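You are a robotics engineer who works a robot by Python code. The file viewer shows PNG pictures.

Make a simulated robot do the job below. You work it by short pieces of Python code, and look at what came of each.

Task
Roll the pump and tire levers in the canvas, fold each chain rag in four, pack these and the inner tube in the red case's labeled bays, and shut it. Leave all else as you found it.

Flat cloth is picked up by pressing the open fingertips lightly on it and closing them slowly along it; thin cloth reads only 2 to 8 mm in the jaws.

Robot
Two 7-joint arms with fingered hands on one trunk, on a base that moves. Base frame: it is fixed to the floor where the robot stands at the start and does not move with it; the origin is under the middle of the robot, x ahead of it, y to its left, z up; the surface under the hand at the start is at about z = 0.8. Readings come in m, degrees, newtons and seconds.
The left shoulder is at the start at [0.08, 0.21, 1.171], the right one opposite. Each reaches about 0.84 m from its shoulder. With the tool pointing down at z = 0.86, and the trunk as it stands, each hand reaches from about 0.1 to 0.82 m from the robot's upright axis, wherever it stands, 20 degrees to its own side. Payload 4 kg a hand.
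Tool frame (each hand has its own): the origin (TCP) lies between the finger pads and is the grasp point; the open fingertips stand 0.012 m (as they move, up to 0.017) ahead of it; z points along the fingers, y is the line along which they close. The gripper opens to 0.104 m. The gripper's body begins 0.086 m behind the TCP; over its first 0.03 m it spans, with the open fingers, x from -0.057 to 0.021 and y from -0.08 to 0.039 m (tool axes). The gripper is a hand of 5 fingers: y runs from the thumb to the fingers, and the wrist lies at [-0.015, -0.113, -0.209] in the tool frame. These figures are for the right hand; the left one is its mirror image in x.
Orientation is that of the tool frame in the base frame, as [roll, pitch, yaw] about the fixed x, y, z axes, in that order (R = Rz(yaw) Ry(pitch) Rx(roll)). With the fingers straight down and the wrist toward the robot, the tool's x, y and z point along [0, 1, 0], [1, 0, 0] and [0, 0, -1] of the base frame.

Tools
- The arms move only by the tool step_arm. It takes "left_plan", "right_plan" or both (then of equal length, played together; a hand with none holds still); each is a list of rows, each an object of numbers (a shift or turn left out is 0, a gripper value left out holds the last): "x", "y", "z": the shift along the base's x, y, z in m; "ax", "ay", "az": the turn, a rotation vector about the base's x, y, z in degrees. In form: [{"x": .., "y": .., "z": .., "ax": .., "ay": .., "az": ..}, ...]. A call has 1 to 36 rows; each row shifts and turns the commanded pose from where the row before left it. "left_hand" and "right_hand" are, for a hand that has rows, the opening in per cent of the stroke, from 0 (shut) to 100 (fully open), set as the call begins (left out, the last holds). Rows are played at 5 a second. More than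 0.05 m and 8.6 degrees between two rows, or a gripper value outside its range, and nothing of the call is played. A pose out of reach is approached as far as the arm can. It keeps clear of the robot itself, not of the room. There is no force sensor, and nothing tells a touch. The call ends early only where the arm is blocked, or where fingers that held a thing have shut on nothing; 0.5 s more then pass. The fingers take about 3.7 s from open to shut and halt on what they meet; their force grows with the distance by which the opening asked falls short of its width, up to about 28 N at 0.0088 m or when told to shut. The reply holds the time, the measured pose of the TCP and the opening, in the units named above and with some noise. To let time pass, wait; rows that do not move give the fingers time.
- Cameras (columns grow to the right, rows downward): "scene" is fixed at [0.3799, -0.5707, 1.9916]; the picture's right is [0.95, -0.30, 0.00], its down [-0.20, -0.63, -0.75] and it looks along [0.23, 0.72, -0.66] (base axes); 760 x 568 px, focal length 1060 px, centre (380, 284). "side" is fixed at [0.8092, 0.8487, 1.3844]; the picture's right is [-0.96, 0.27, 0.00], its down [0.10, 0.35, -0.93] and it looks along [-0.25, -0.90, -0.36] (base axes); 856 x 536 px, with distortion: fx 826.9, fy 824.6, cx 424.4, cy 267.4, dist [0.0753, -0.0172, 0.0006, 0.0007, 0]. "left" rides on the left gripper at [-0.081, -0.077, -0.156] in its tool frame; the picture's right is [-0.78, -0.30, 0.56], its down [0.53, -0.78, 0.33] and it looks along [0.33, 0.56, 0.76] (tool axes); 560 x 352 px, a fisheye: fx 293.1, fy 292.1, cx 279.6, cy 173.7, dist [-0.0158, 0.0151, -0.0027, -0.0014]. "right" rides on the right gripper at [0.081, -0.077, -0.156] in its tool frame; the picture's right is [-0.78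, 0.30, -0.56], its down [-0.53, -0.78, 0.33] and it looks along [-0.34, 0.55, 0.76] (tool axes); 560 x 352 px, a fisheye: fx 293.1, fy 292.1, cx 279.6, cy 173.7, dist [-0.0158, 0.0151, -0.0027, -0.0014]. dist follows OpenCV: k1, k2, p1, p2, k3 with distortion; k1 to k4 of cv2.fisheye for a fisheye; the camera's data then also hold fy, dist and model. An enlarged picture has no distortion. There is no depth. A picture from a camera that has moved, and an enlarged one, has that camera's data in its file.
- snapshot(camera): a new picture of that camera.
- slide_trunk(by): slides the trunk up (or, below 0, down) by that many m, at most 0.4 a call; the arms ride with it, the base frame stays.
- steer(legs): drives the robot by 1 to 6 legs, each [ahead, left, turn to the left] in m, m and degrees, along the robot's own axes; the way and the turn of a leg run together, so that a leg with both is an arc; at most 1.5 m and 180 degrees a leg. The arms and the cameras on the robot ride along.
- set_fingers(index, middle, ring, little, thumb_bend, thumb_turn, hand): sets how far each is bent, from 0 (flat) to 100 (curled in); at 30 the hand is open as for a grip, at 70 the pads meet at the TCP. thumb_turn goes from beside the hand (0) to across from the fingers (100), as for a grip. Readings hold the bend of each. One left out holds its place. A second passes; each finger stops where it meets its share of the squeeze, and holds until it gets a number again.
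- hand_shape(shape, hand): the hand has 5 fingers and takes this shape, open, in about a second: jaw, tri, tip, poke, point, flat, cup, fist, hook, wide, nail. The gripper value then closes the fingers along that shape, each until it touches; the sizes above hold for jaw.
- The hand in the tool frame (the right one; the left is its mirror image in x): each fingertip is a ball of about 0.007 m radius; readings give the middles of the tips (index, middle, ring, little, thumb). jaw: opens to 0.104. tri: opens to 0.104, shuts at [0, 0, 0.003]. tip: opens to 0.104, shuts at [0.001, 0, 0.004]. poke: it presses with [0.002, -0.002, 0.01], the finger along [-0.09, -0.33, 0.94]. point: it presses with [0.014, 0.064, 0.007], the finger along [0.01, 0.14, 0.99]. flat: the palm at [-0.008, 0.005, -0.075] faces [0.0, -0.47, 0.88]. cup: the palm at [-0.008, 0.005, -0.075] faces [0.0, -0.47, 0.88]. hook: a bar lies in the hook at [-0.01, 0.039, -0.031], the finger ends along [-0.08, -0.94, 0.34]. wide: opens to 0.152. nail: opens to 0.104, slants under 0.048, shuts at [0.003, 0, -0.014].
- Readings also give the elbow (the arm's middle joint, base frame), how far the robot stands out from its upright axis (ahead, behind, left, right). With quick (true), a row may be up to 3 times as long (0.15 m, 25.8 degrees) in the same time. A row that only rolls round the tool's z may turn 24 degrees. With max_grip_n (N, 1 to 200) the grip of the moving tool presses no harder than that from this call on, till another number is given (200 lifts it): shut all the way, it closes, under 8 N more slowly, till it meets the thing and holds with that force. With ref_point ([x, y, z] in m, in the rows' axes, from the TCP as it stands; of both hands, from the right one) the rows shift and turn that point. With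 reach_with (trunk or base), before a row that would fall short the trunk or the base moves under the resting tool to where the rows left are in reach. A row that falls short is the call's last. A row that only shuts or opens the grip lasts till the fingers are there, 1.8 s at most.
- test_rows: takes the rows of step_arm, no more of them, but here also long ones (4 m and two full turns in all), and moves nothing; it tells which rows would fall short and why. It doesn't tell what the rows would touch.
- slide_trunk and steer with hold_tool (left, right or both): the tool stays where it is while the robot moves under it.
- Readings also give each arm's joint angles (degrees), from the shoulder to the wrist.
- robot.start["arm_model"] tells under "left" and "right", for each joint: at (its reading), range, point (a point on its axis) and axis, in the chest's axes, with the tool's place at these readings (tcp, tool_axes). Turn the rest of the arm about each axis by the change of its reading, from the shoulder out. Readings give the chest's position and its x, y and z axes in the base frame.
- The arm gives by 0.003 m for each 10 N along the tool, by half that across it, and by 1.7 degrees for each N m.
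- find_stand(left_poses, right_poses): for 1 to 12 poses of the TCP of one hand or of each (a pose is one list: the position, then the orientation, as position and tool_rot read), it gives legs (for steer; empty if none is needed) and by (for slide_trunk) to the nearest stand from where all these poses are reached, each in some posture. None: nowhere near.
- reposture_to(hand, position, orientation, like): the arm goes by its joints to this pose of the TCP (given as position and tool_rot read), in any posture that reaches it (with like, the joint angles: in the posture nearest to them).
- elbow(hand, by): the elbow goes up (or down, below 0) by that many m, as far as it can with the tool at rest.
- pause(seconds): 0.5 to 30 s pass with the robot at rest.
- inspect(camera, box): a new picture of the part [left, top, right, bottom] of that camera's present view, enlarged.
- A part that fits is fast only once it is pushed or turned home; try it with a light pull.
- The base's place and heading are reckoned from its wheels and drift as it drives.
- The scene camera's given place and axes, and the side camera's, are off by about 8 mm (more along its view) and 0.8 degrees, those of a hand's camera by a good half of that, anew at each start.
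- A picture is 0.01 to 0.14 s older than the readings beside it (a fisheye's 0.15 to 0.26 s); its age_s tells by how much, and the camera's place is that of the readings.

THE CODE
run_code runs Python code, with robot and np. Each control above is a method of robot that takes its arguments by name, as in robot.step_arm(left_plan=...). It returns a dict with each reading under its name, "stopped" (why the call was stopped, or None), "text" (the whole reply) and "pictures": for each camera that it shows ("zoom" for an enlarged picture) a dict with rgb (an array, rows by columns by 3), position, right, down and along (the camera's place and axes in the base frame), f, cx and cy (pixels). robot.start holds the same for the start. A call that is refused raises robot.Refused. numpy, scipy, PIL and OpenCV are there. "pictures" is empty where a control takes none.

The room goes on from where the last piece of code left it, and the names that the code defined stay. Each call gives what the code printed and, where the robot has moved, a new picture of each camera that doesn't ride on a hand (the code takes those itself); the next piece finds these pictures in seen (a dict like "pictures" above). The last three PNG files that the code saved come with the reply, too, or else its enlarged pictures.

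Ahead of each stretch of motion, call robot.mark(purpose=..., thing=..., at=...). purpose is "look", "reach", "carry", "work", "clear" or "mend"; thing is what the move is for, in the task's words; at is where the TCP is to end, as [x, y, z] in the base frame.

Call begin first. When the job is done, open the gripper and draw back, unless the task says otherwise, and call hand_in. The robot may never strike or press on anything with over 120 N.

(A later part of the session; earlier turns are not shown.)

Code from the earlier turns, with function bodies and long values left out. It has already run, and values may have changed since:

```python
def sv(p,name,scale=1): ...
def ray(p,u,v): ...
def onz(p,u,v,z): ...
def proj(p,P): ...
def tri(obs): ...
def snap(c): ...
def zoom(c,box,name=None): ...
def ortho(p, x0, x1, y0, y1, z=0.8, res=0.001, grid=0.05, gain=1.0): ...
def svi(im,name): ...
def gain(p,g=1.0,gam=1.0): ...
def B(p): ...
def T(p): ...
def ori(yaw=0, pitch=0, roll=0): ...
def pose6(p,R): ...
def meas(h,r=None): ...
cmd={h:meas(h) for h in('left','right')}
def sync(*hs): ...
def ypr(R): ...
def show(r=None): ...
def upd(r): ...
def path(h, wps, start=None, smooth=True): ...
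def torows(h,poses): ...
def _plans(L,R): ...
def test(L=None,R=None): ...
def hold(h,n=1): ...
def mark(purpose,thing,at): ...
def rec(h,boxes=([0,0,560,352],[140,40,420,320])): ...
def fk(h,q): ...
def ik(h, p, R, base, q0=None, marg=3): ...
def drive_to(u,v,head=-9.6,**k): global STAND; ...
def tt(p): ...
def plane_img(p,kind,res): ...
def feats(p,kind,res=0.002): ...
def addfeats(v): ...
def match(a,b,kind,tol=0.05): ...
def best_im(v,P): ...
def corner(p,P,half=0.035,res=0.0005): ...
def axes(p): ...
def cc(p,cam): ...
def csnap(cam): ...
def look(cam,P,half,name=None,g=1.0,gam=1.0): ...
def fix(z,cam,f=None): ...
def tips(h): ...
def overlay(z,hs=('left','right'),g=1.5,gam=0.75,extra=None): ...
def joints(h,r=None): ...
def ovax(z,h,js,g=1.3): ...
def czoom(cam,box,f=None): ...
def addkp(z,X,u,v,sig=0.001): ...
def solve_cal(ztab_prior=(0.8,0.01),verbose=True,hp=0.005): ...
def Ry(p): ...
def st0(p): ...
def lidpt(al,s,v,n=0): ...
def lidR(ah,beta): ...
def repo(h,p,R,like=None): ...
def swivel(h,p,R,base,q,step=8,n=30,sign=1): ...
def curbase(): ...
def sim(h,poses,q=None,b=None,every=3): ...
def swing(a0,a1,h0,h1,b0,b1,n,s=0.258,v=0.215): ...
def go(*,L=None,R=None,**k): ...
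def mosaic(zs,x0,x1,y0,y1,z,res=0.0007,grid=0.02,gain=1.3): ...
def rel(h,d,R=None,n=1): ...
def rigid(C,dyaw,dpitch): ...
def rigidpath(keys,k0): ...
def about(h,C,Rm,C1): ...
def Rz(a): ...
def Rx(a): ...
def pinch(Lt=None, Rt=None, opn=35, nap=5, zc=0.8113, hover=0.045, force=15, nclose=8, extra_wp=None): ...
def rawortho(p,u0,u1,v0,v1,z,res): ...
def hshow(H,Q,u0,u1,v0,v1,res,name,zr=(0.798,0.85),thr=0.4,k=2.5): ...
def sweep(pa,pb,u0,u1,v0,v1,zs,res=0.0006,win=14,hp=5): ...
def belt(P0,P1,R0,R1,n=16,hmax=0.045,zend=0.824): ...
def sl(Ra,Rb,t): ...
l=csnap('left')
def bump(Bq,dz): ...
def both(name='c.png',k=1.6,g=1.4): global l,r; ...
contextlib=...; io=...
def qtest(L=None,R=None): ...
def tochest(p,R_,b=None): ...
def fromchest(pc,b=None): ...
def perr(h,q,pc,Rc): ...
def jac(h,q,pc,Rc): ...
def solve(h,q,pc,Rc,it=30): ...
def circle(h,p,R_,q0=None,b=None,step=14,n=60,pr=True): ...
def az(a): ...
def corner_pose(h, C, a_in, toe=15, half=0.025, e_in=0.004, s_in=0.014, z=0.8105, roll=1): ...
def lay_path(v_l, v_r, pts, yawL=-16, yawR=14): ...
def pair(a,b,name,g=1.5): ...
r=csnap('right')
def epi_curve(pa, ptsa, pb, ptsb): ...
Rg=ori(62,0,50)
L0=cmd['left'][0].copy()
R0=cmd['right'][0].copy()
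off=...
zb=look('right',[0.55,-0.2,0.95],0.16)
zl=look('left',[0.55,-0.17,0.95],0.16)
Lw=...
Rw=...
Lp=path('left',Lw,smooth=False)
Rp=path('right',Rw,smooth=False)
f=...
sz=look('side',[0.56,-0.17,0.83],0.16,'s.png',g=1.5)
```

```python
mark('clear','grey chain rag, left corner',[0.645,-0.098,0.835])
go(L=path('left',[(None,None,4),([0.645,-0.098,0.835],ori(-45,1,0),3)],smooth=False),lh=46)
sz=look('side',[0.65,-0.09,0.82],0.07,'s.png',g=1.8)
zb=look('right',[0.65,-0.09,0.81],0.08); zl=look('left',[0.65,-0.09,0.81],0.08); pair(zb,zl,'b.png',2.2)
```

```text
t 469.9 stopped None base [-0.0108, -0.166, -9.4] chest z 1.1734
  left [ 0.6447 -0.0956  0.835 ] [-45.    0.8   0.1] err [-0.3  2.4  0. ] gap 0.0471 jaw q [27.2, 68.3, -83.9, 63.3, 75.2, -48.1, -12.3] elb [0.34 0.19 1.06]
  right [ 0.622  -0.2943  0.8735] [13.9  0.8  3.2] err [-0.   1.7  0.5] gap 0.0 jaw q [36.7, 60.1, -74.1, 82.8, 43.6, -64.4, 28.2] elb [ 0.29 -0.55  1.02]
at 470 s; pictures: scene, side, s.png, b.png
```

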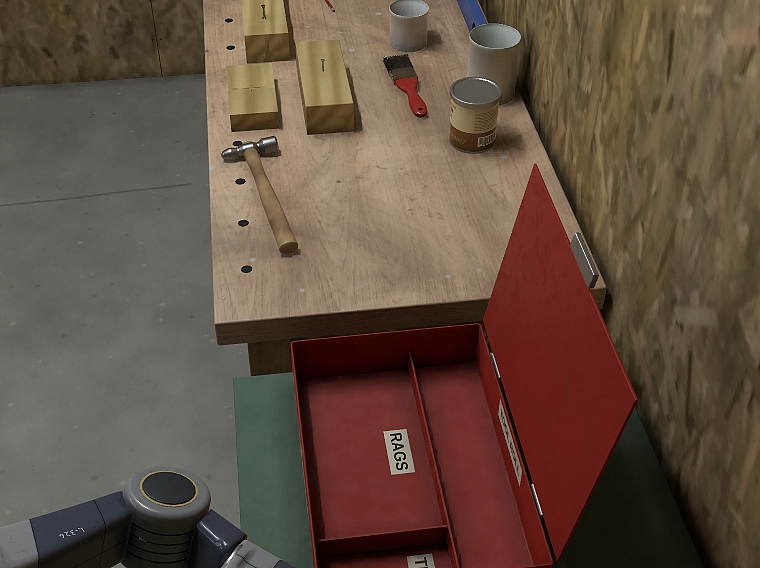

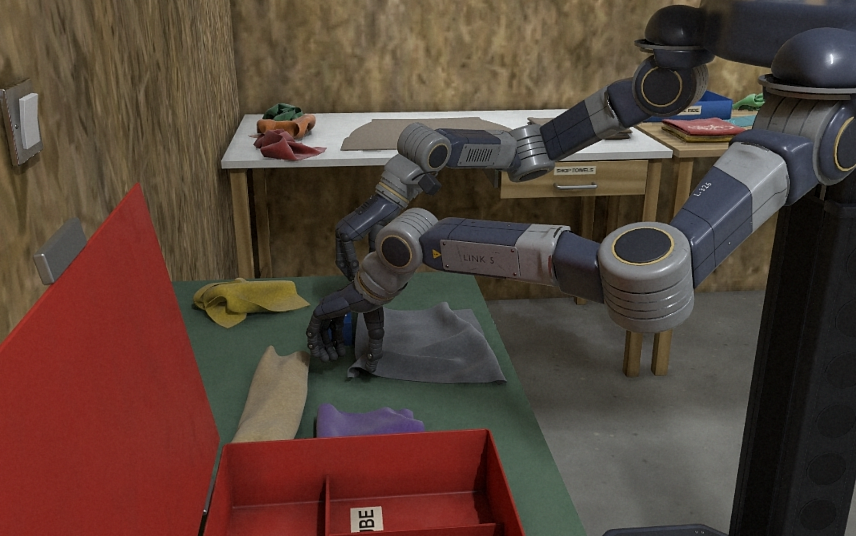

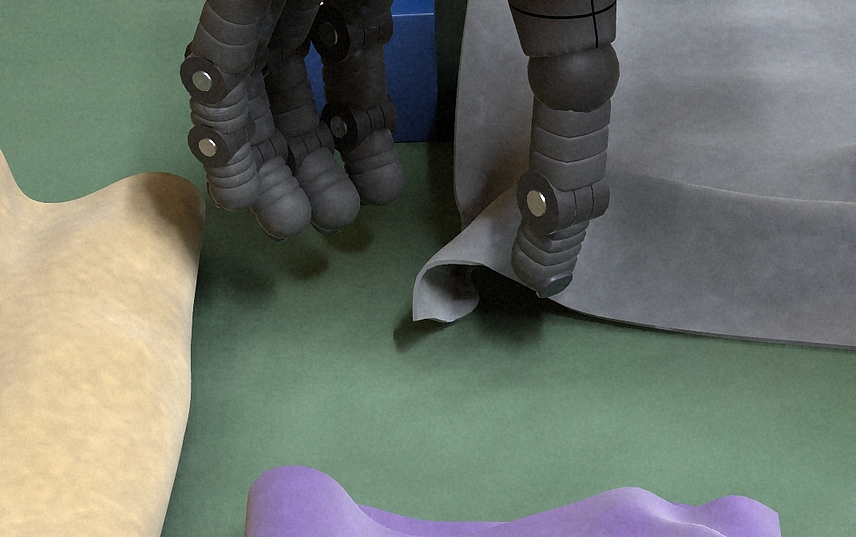

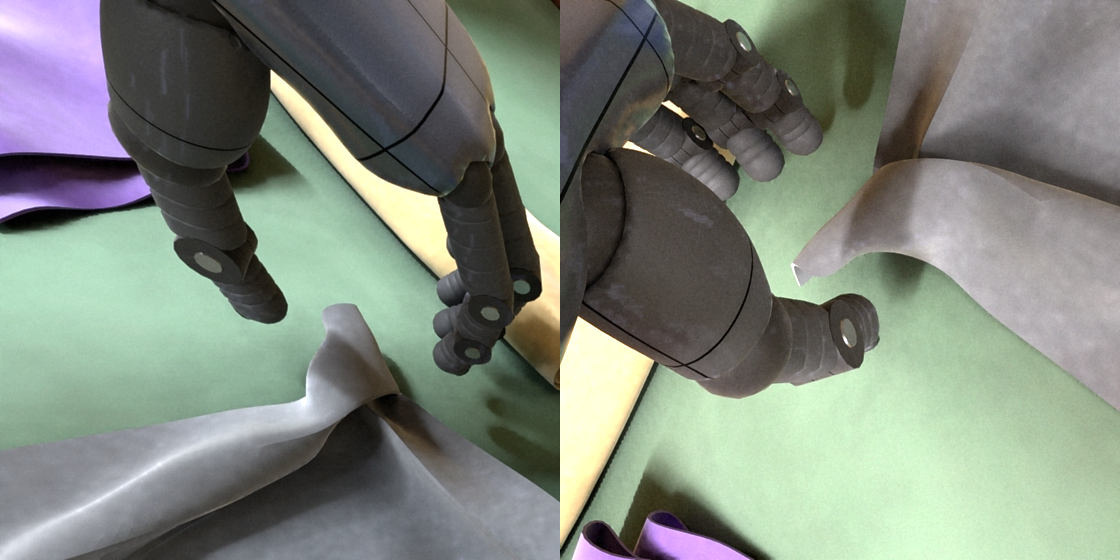

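```python
print('tip',tri([(sz,415,320),(zl,238,284)]), tri([(sz,418,285),(zl,232,266),(zb,340,305)]))
print('edge',epi_curve(zl,[(260,275),(290,258),(325,251),(370,260),(410,290)],sz,[(420,275),(440,264),(480,263),(510,278),(550,300),(600,318)]))
print('far side',epi_curve(zl,[(260,230),(290,200),(320,168)],zb,[(352,305),(372,340),(390,372),(400,393)]))
print('near side',epi_curve(zb,[(325,335),(310,365),(306,395)],zl,[(245,280),(290,258),(325,251),(370,260)]))
S=csnap('side')
zz=look('side',[0.53,-0.19,0.81],0.16)
svi(ortho(zz,0.38,0.72,-0.40,0.02,z=0.803,res=0.0006,gain=1.5),'o.png')
```

```text
tip (array([ 0.6542, -0.0751,  0.814 ]), array([0.0011, 0.0011])) (array([ 0.6516, -0.0795,  0.8214]), array([0.0007, 0.0026, 0.0028]))
edge [(array([ 0.6408, -0.0814,  0.8253]), 0.0001), (array([ 0.6355, -0.0893,  0.8207]), 0.0001), (array([ 0.629 , -0.095 ,  0.8137]), 0.0), (array([ 0.6181, -0.0972,  0.805 ]), 0.0001), (array([ 0.605 , -0.0931,  0.8011]), 0.0003)]
far side [(array([ 0.647 , -0.0941,  0.8244]), 0.0001), (array([ 0.6452, -0.1064,  0.8171]), 0.0001), (array([ 0.6403, -0.1193,  0.8149]), 0.0002)]
near side [(array([ 0.6327, -0.0903,  0.8225]), 0.0002), (array([ 0.6215, -0.0957,  0.8171]), 0.0), (array([ 0.6175, -0.0974,  0.8043]), 0.0009)]
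at 470 s; pictures: o.png
```

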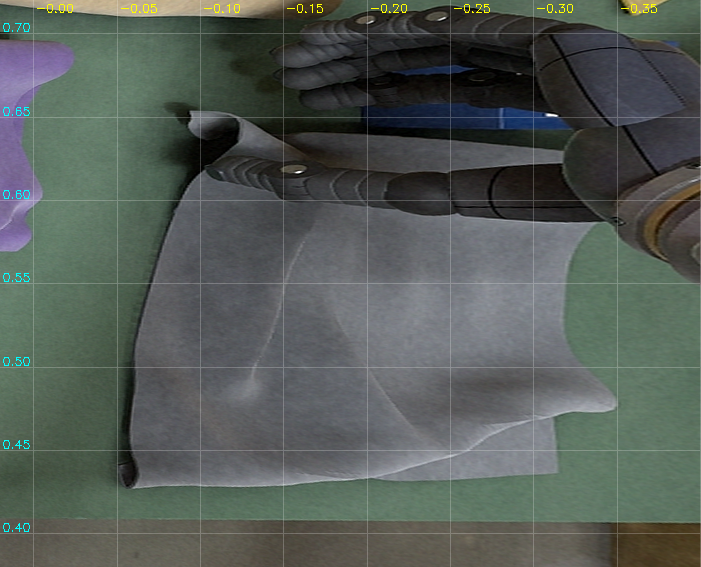

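```python
Pq=np.array([0.649,-0.083,0.8165])
mark('reach','grey chain rag, left corner tip',Pq)
go(L=path('left',[(Pq+[0,0,0.008],ori(-37,1,0),2),(Pq,ori(-32,1,0),2)],smooth=False),lh=30)
go(L=hold('left',6),lh=0,max_grip_n=15)
sz=look('side',[0.65,-0.09,0.82],0.06,'s.png',g=1.8)
zb=look('right',[0.65,-0.09,0.81],0.06); zl=look('left',[0.65,-0.09,0.81],0.06); pair(zb,zl,'b.png',2.2)
```

```text
t 471.2 stopped None base [-0.0108, -0.166, -9.4] chest z 1.1725
  left [ 0.649  -0.0809  0.8169] [-32.    1.1  -0.1] err [-0.   2.1  0.4] gap 0.0288 jaw q [28.9, 67.3, -88.0, 66.3, 62.8, -44.8, 8.9] elb [0.33 0.19 1.06]
  right [ 0.6221 -0.2942  0.8735] [13.9  0.8  3.2] err [0.1 1.8 0.5] gap 0.0 jaw q [36.6, 60.2, -74.1, 82.8, 43.7, -64.5, 28.2] elb [ 0.29 -0.55  1.02]
t 473.9 stopped None base [-0.0108, -0.1659, -9.4] chest z 1.1724
  left [ 0.6489 -0.0808  0.817 ] [-32.1   1.1  -0.1] err [-0.1  2.2  0.5] gap 0.0 jaw q [28.9, 67.3, -88.0, 66.3, 62.8, -44.8, 8.8] elb [0.33 0.19 1.06]
  right [ 0.6221 -0.2942  0.8735] [13.9  0.8  3.2] err [0.1 1.8 0.5] gap 0.0 jaw q [36.6, 60.2, -74.1, 82.8, 43.7, -64.5, 28.2] elb [ 0.29 -0.55  1.02]
at 474 s; pictures: scene, side, s.png, b.png
```

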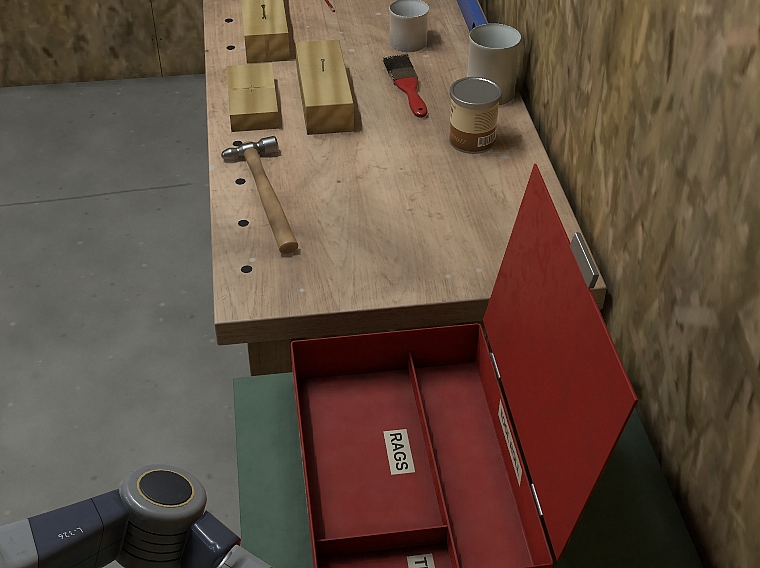

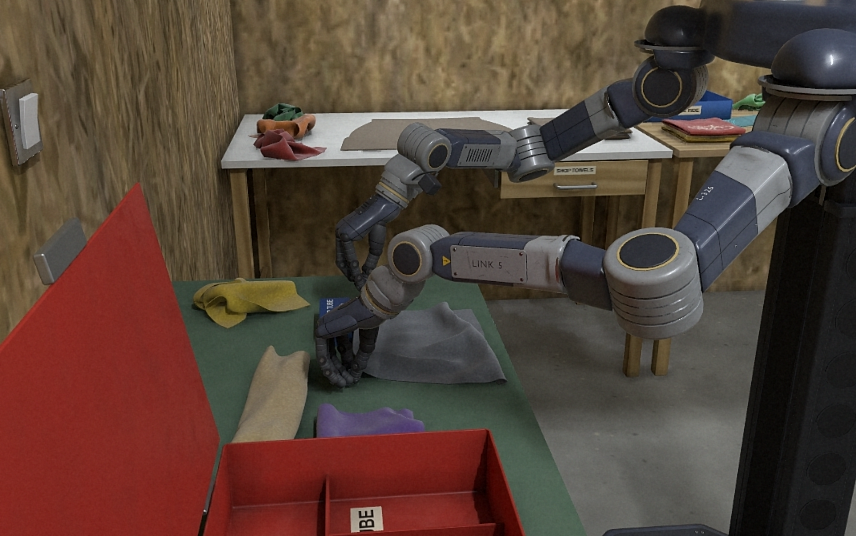

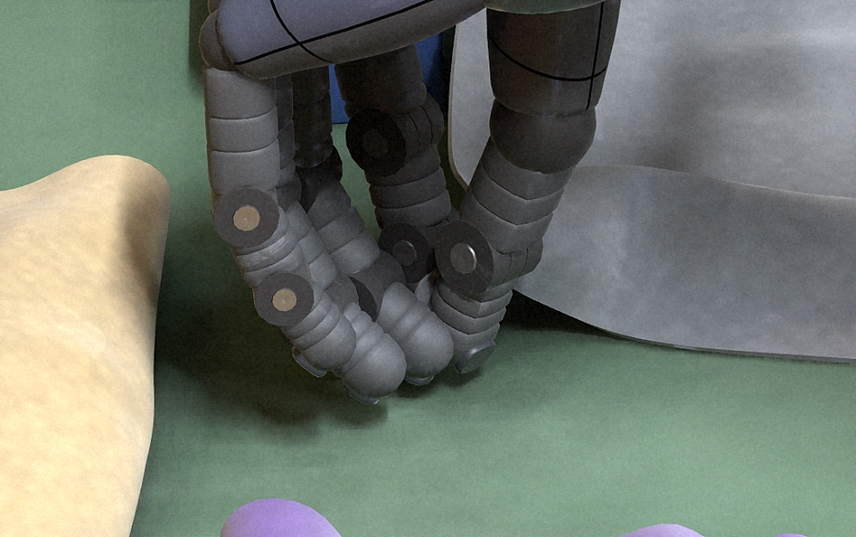

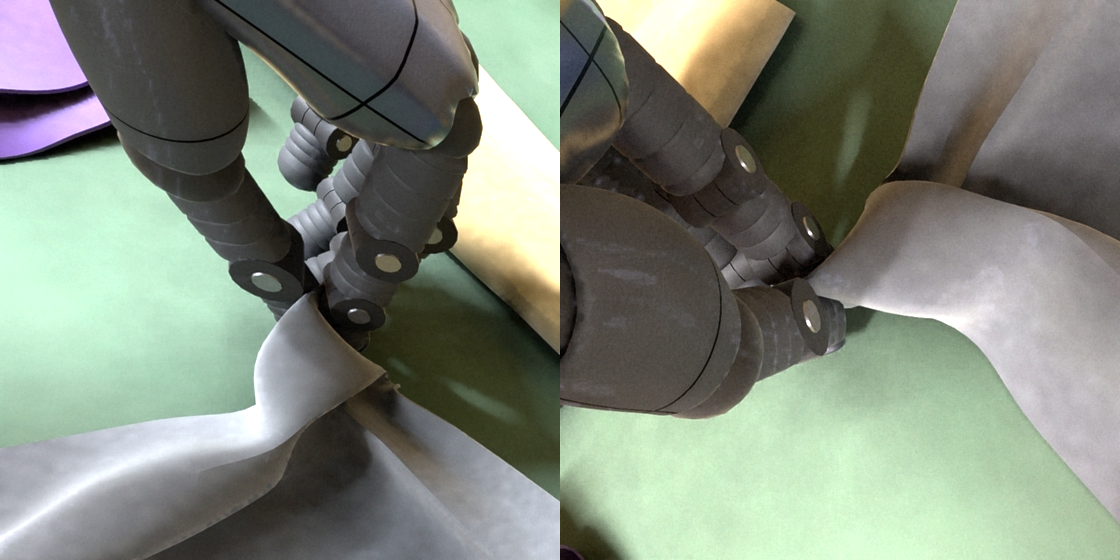

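```python
Lp=path('left',[([0.655,-0.072,0.865],ori(-28,1,-1),3),([0.668,-0.060,0.915],ori(-22,0,-1),4)],smooth=False)
Rp=path('right',[([0.638,-0.298,0.893],ori(14,1,2),3),([0.668,-0.300,0.915],ori(14,0,1),4)],smooth=False)
print([round(float(np.linalg.norm(a[0]-b[0])),3) for a,b in zip(Lp,Rp)])
mark('work','grey chain rag, pull flat',Lp[-1][0])
go(L=Lp,R=Rp)
sz=look('side',[0.56,-0.17,0.84],0.16,'s.png',g=1.5)
both('c.png',1.6)
```

```text
[0.224, 0.226, 0.228, 0.231, 0.234, 0.237, 0.24]
t 476.3 stopped None base [-0.0108, -0.1659, -9.4] chest z 1.1726
  left [ 0.6679 -0.0575  0.915 ] [-22.1  -0.   -0.7] err [-0.1  2.5  0. ] gap 0.0 jaw q [29.4, 77.8, -82.2, 69.4, 64.5, -57.2, 19.9] elb [0.34 0.2  1.11]
  right [ 0.6685 -0.2993  0.9147] [14.  -0.2  0.8] err [ 0.5  0.7 -0.3] gap 0.0 jaw q [29.2, 68.7, -69.0, 71.5, 49.3, -66.9, 23.1] elb [ 0.33 -0.53  1.06]
at 476 s; pictures: scene, side, s.png, c.png
```

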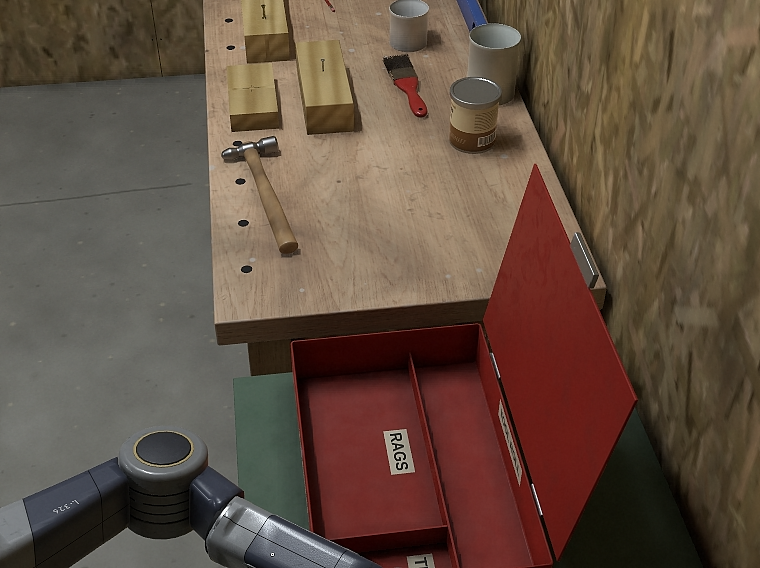

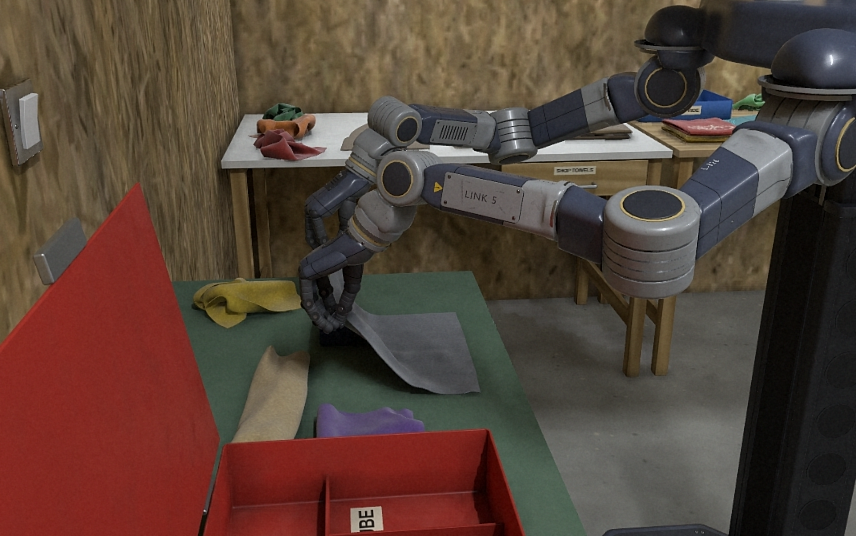

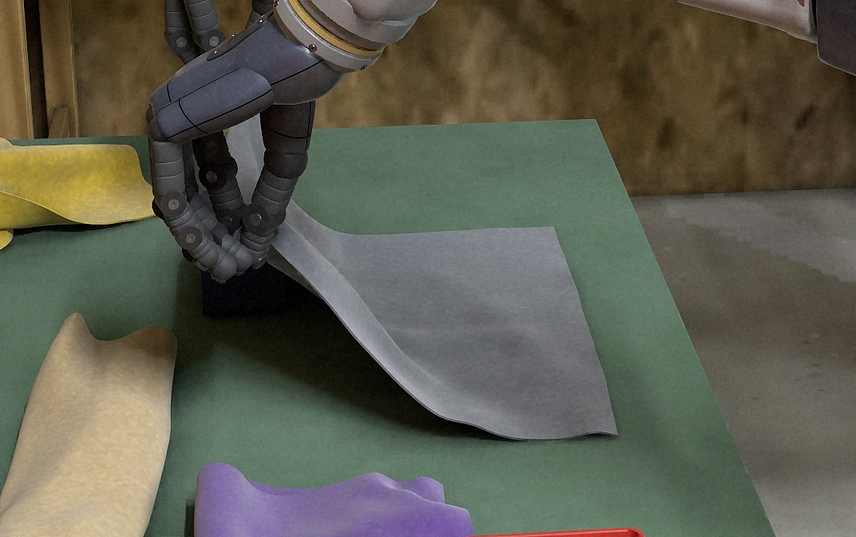

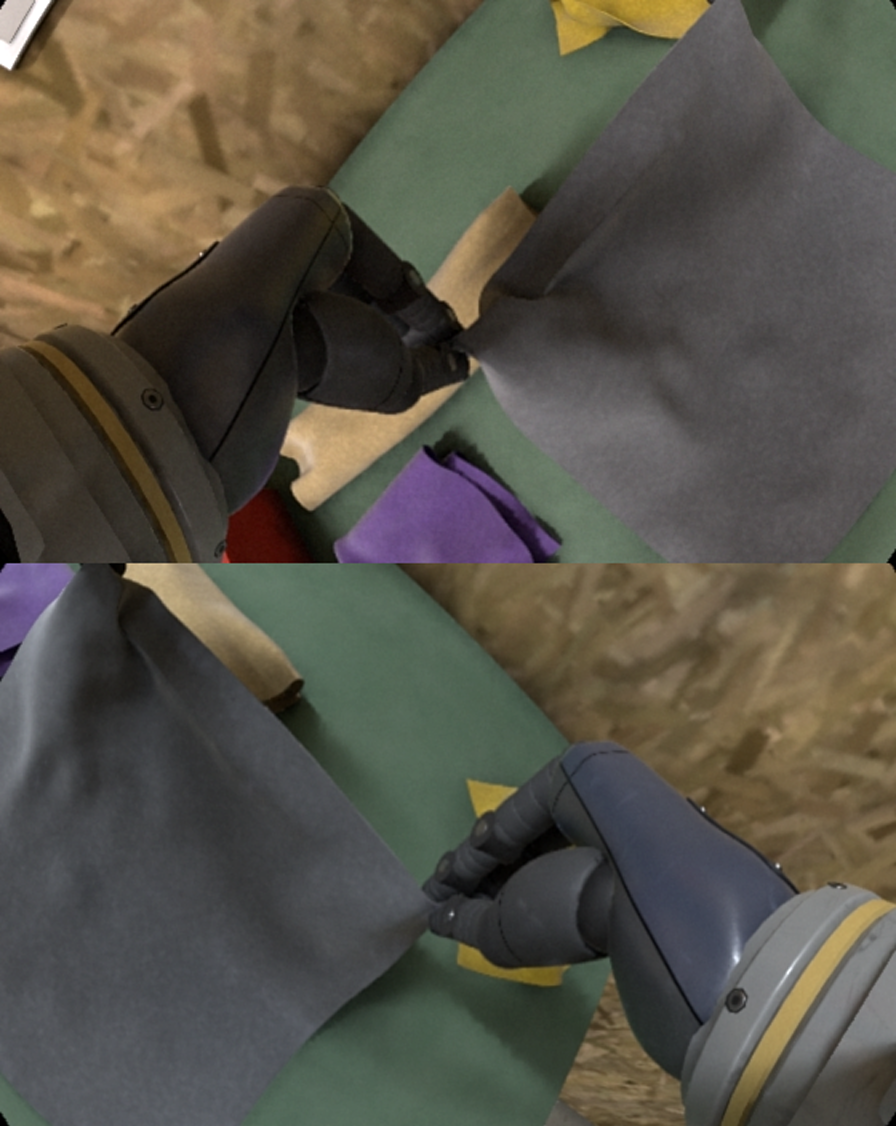

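```python
print(onz(sz,617,434,0.802),onz(sz,553,227,0.802))
zb=look('right',[0.47,-0.30,0.80],0.1); zl=look('left',[0.48,-0.06,0.80],0.1); pair(zb,zl,'b.png',2.0)
print(proj(zb,onz(sz,553,227,0.802)),proj(zl,onz(sz,617,434,0.802)))
```

```text
[ 0.47   -0.0326  0.802 ] [ 0.4649 -0.304   0.802 ]
[[297.5279 332.3136]] [[231.4353 292.2353]]
at 476 s; pictures: b.png
```

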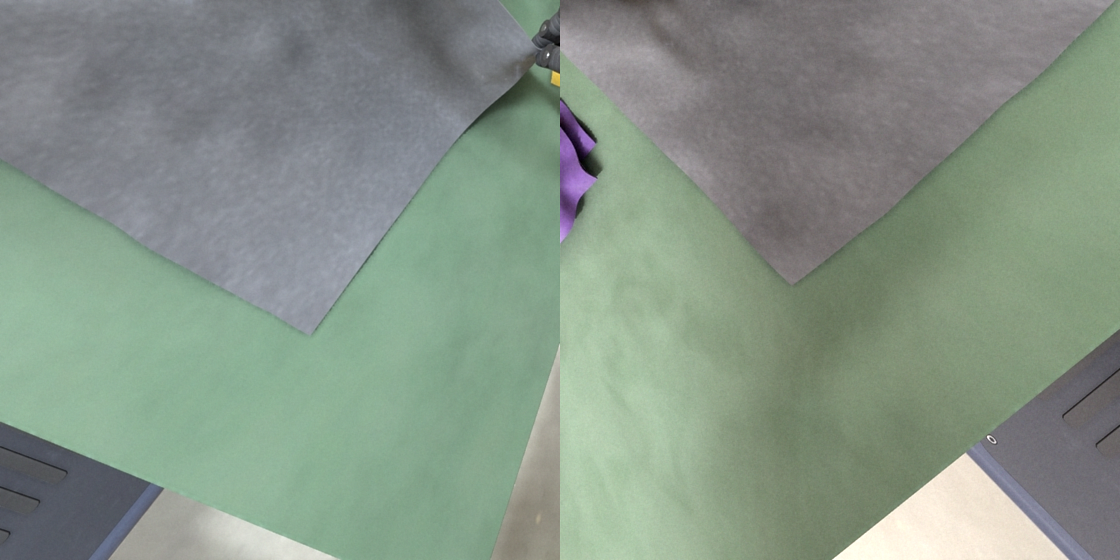

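```python
print(onz(zb,312,334,0.802),onz(zl,232,285,0.802))
print(tri([(zb,312,334),(sz,553,227)]),tri([(zl,232,285),(sz,617,434)]))
```

```text
[ 0.467  -0.3121  0.802 ] [ 0.4716 -0.0357  0.802 ]
(array([ 0.4643, -0.3134,  0.7974]), array([0.0009, 0.0009])) (array([ 0.4703, -0.0353,  0.8002]), array([0.0008, 0.0008]))
at 476 s; pictures: none, as the robot has not moved
```

```python
arc=[(0.62,0.916,-3,3),(0.57,0.902,-7,3),(0.525,0.872,-10,3),(0.497,0.841,-10,3),(0.481,0.821,-8,3)]
Lp=path('left',[([u+0.008*min(1,(0.668-u)/0.15),-0.058,z],ori(-20,p,-1),n) for u,z,p,n in arc])
Rp=path('right',[([u,-0.301,z],ori(14,p,1),n) for u,z,p,n in arc])
mark('work','grey chain rag, first fold',Lp[-1][0])
go(L=Lp,R=Rp)
sz=look('side',[0.53,-0.17,0.82],0.14,'s.png',g=1.5)
both('c.png',1.6)
```

```text
t 479.7 stopped None base [-0.0108, -0.166, -9.4] chest z 1.173
  left [ 0.4879 -0.0561  0.8209] [-20.1  -7.8  -0.8] err [-1.1  1.9 -0.1] gap 0.0 jaw q [46.4, 66.2, -99.9, 102.7, 45.1, -63.8, 44.5] elb [0.28 0.26 1.06]
  right [ 0.4812 -0.3003  0.8214] [14.2 -8.3  1. ] err [0.2 0.7 0.4] gap 0.0 jaw q [52.3, 50.6, -89.9, 105.3, 35.5, -75.6, 36.4] elb [ 0.23 -0.57  0.98]
at 480 s; pictures: scene, side, s.png, c.png
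```

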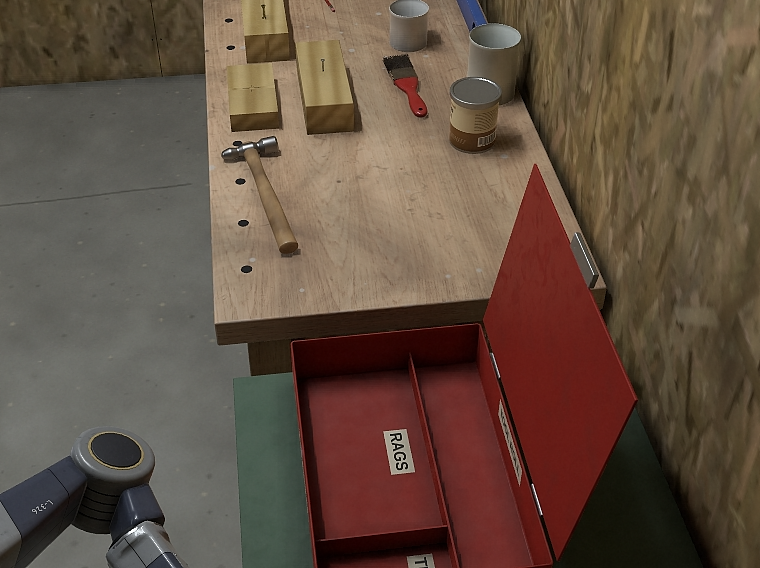

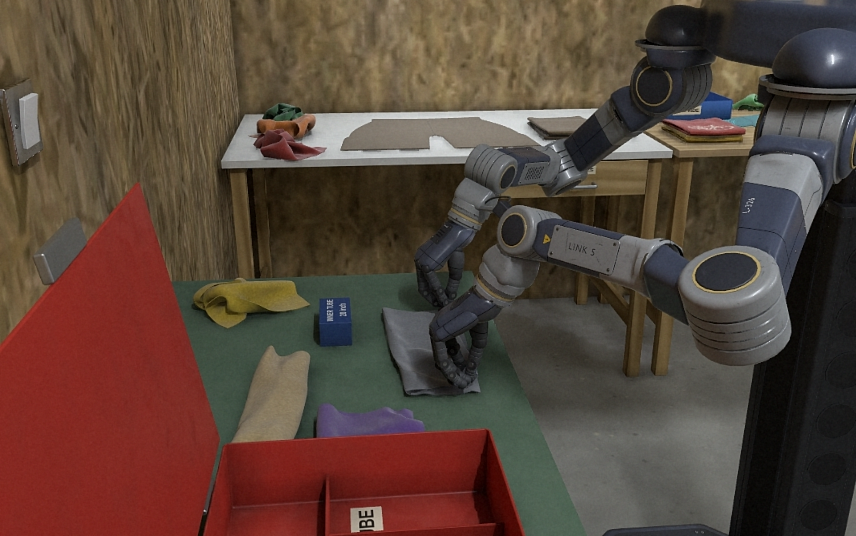

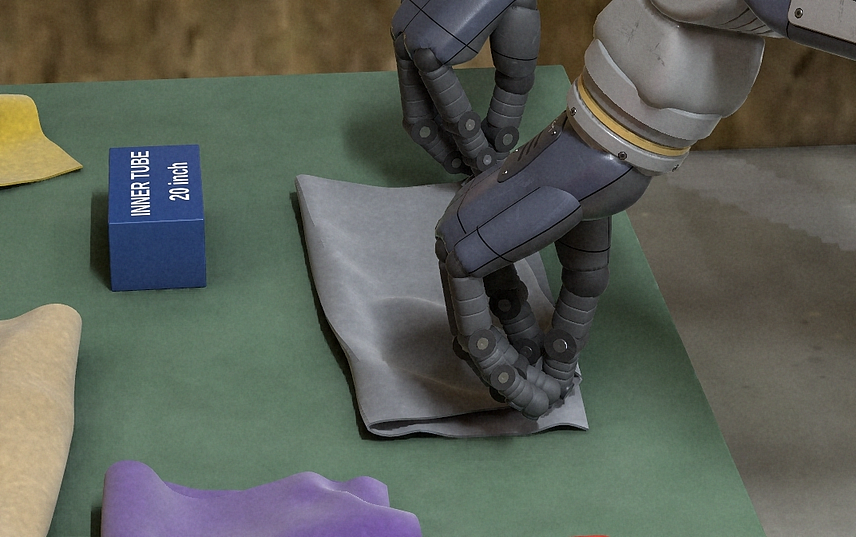

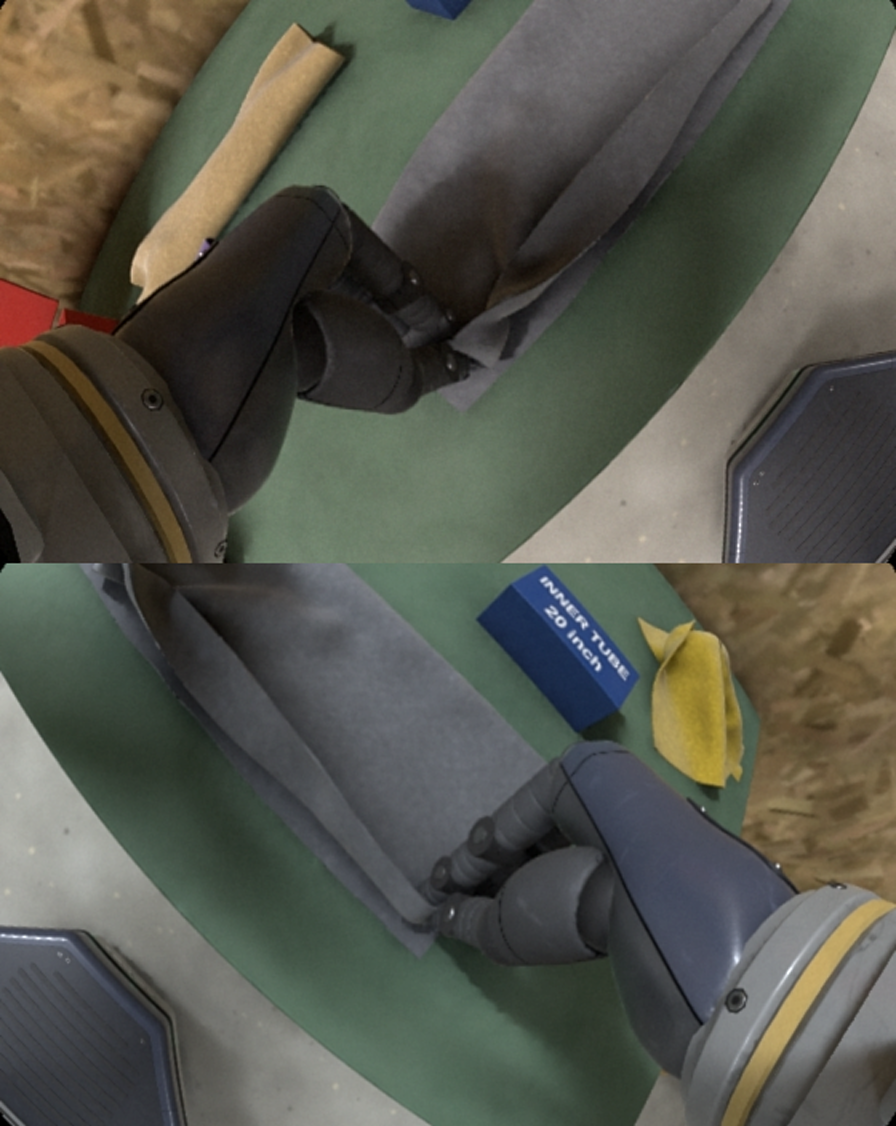

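```python
zb=look('right',[0.49,-0.19,0.81],0.13); zl=look('left',[0.49,-0.14,0.81],0.11); pair(zb,zl,'b.png',2.3)
oa=ortho(l,0.42,0.66,-0.36,0.0,z=0.81,res=0.0006,gain=2.0); ob=ortho(r,0.42,0.66,-0.36,0.0,z=0.81,res=0.0006,gain=2.0)
svi(np.vstack([oa,ob]),'o.png')
```

```text
at 480 s; pictures: b.png, o.png
```

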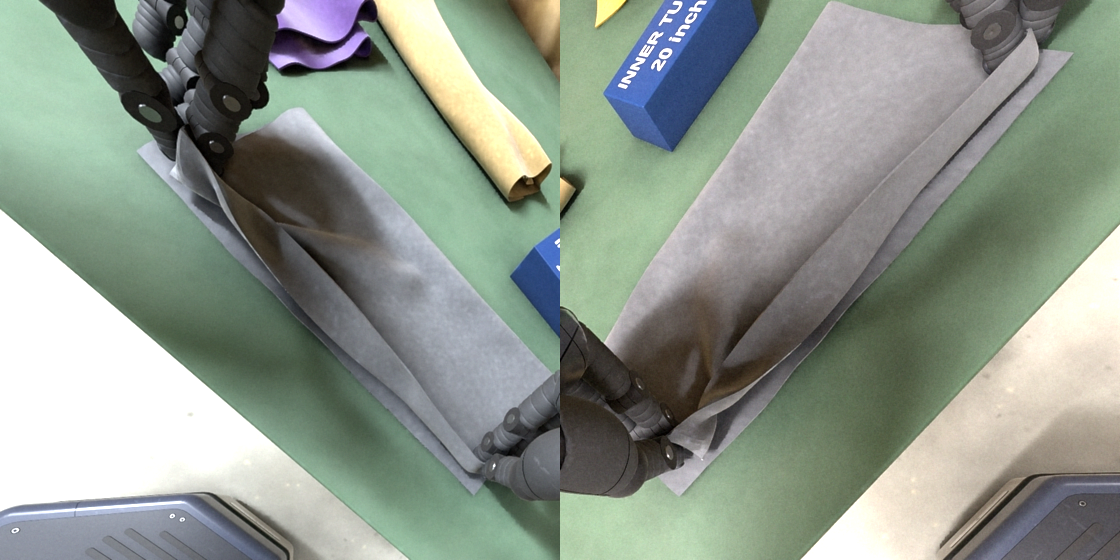

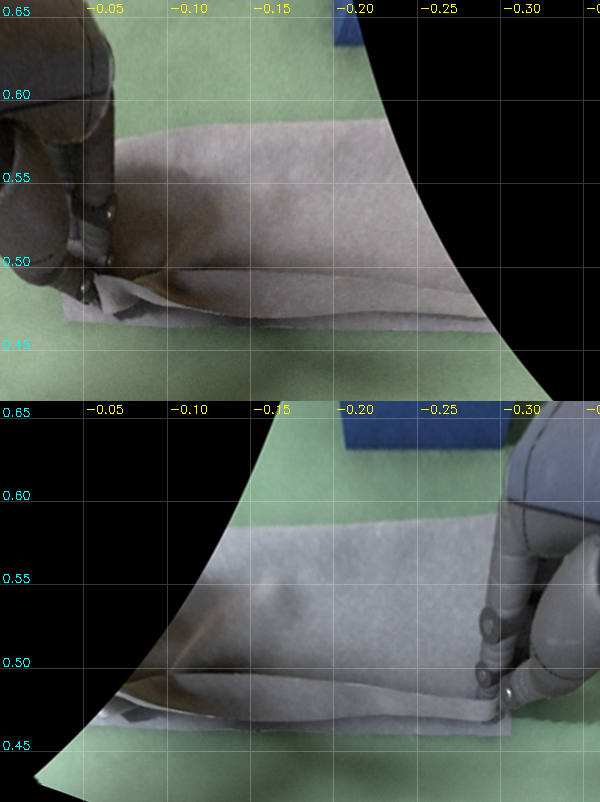

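```python
arc=[(0.50,0.862,-2,2),(0.555,0.912,8,3),(0.615,0.932,16,3),(0.575,0.918,24,3),(0.53,0.885,26,3),(0.497,0.847,26,3),(0.479,0.8205,26,3)]
Lp=path('left',[([u+0.007*min(1,(0.668-u)/0.15),-0.056,z],ori(-20,p,-1),n) for u,z,p,n in arc])
Rp=path('right',[([u,-0.302,z],ori(14,p,1),n) for u,z,p,n in arc])
sim('left',Lp,every=7); sim('right',Rp,every=7)
import contextlib,io
qtest(L=Lp,R=Rp)
```

```text
6 [ 0.607 -0.056  0.929] [ 45.  72. -88.  96.  43. -51.  40.] elb [0.28 0.26 1.08] wr [0.46 0.01 1.11]
   13 [ 0.536 -0.056  0.885] [  65.   50. -103.  112.    9.  -42.   46.] elb [0.17 0.26 0.98] wr [0.36 0.03 1.02]
   19 [ 0.486 -0.056  0.821] [  84.   40. -122.  112.   -7.  -34.   48.] elb [0.1  0.24 0.95] wr [0.31 0.03 0.96]
   6 [ 0.604 -0.302  0.929] [ 46.  58. -76.  99.  34. -63.  34.] elb [ 0.26 -0.57  1.01] wr [ 0.45 -0.36  1.11]
   13 [ 0.53  -0.302  0.885] [  74.   36. -100.  115.    7.  -48.   34.] elb [ 0.13 -0.56  0.93] wr [ 0.34 -0.37  1.02]
   19 [ 0.479 -0.302  0.821] [  99.   33. -129.  115.   -9.  -36.   40.] elb [ 0.05 -0.55  0.93] wr [ 0.29 -0.37  0.96]
every row is in reach
at 480 s; pictures: scene, side
```

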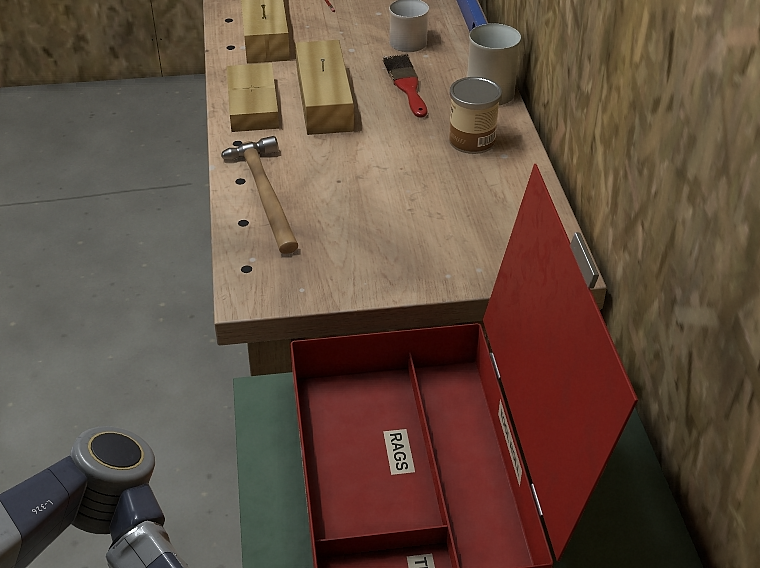

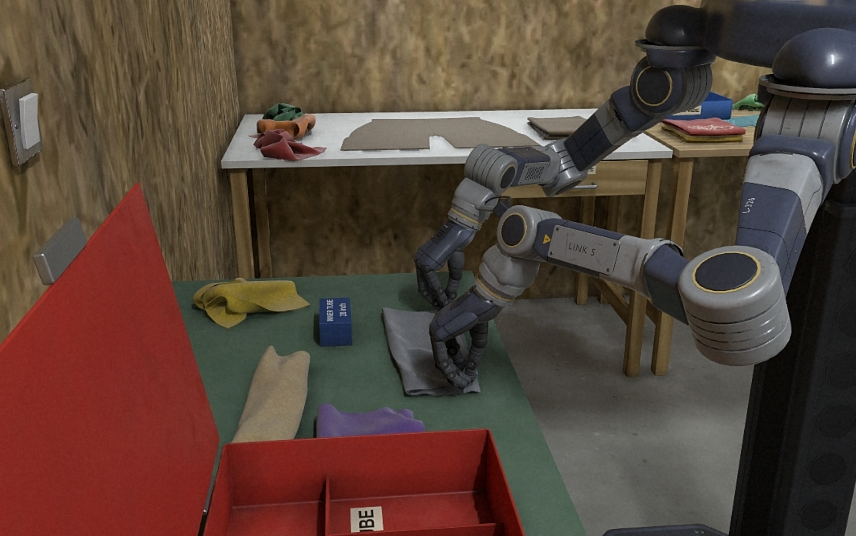

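```python
Lp=path('left',[([0.505,-0.056,0.862],ori(-15,-2,-1),2),([0.56,-0.055,0.912],ori(-7,8,-1),3),([0.625,-0.054,0.932],ori(0,16,-1),3)])
Rp=path('right',[([0.50,-0.301,0.862],ori(11,-2,1),2),([0.555,-0.302,0.912],ori(5,8,1),3),([0.62,-0.302,0.932],ori(0,16,1),3)])
mark('mend','grey chain rag, unroll the curled edge',Lp[-1][0])
go(L=Lp,R=Rp)
sz=look('side',[0.56,-0.17,0.85],0.14,'s.png',g=1.5)
both('c.png',1.6)
```

```text
t 481.9 stopped None base [-0.0108, -0.1659, -9.4] chest z 1.1727
  left [ 0.6251 -0.0516  0.9321] [ 0.  16.  -0.7] err [0.1 2.4 0.1] gap 0.0 jaw q [36.9, 70.3, -87.0, 96.3, 23.9, -67.9, 65.9] elb [0.31 0.23 1.07]
  right [ 0.6207 -0.3012  0.9313] [ 0.1 15.9  0.9] err [ 0.7  0.8 -0.7] gap 0.0 jaw q [39.1, 57.9, -76.0, 98.1, 18.6, -70.7, 52.0] elb [ 0.28 -0.55  1.01]
at 482 s; pictures: scene, side, s.png, c.png
```

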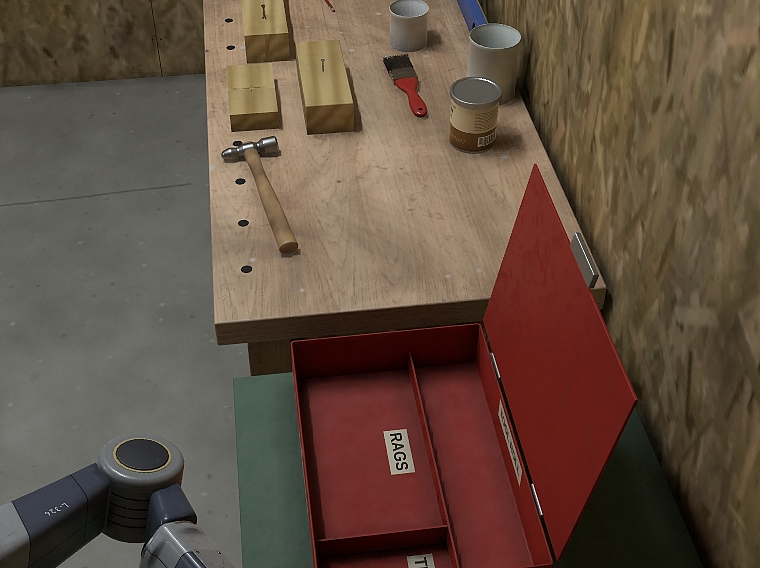

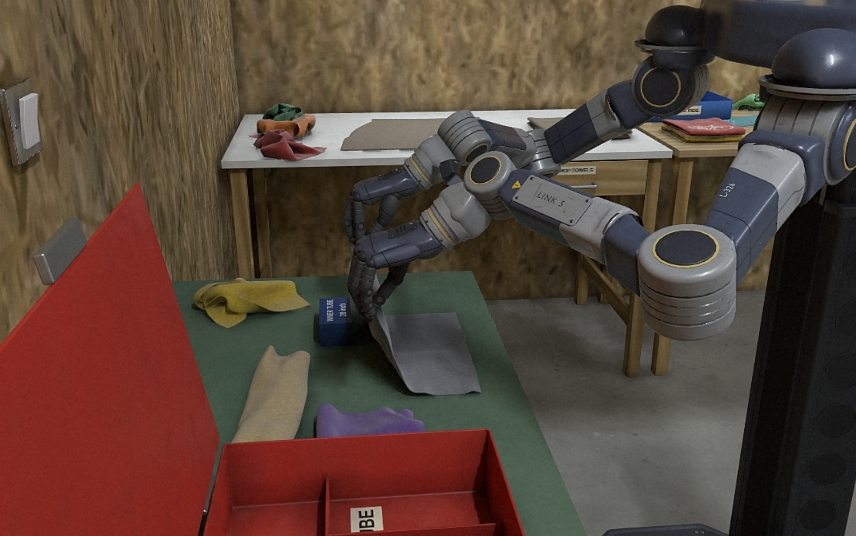

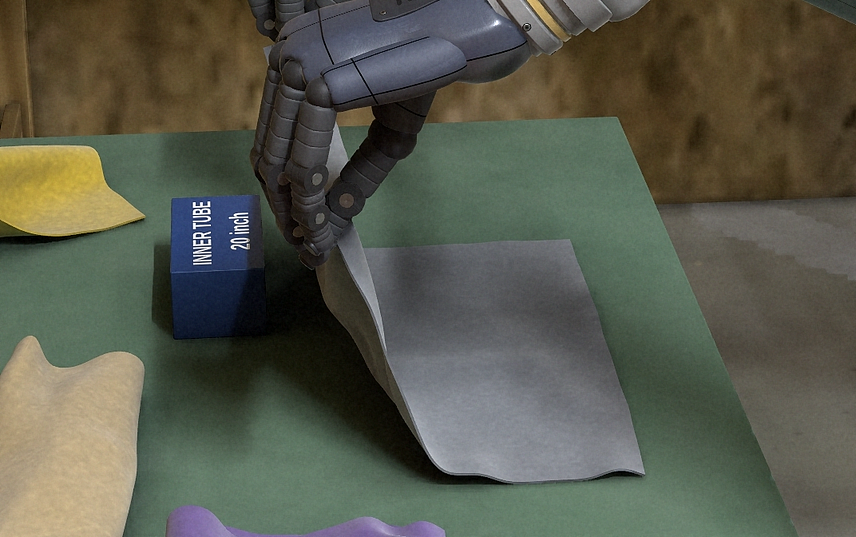

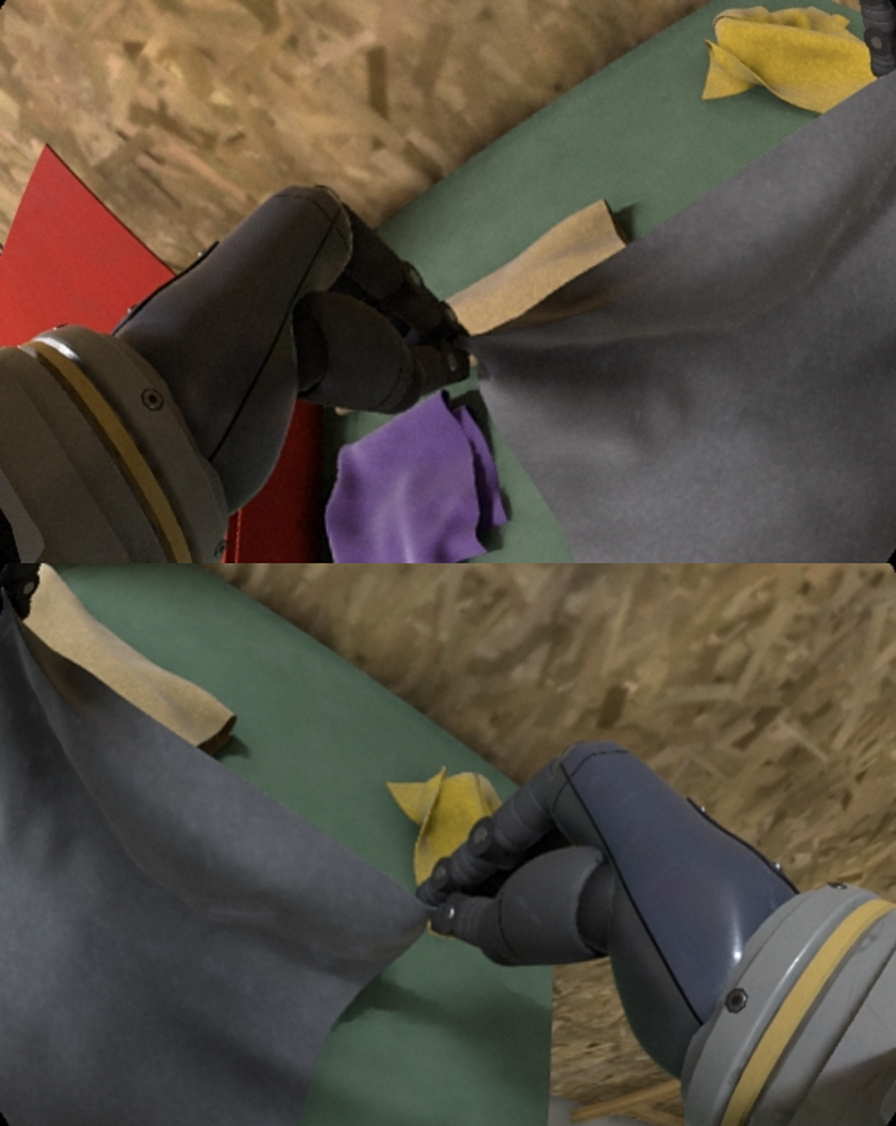

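```python
arc=[(0.628,0.908,18,2),(0.598,0.885,19,3),(0.555,0.861,19,3),(0.512,0.838,18,3),(0.48,0.8205,18,3)]
Lp=path('left',[([u+0.006,-0.054,z],ori(1,p,-1),n) for u,z,p,n in arc])
Rp=path('right',[([u,-0.302,z],ori(0,p,1),n) for u,z,p,n in arc])
mark('work','grey chain rag, first fold',Lp[-1][0])
go(L=Lp,R=Rp)
sz=look('side',[0.53,-0.17,0.82],0.14,'s.png',g=1.5)
zb=look('right',[0.51,-0.19,0.81],0.13); zl=look('left',[0.51,-0.14,0.81],0.12); pair(zb,zl,'b.png',2.0)
```

```text
t 485.5 stopped None base [-0.0108, -0.1659, -9.4] chest z 1.1719
  left [ 0.4848 -0.0516  0.8207] [ 1.  17.9 -1. ] err [-1.2  2.4  0.2] gap 0.0 jaw q [55.6, 50.8, -116.9, 114.0, -10.4, -71.5, 82.5] elb [0.22 0.25 0.99]
  right [ 0.4802 -0.3008  0.8205] [ 0.  18.3  1. ] err [0.2 1.2 0. ] gap 0.0 jaw q [74.0, 36.7, -117.5, 115.8, -14.2, -63.4, 62.5] elb [ 0.13 -0.56  0.94]
at 486 s; pictures: scene, side, s.png, b.png
```

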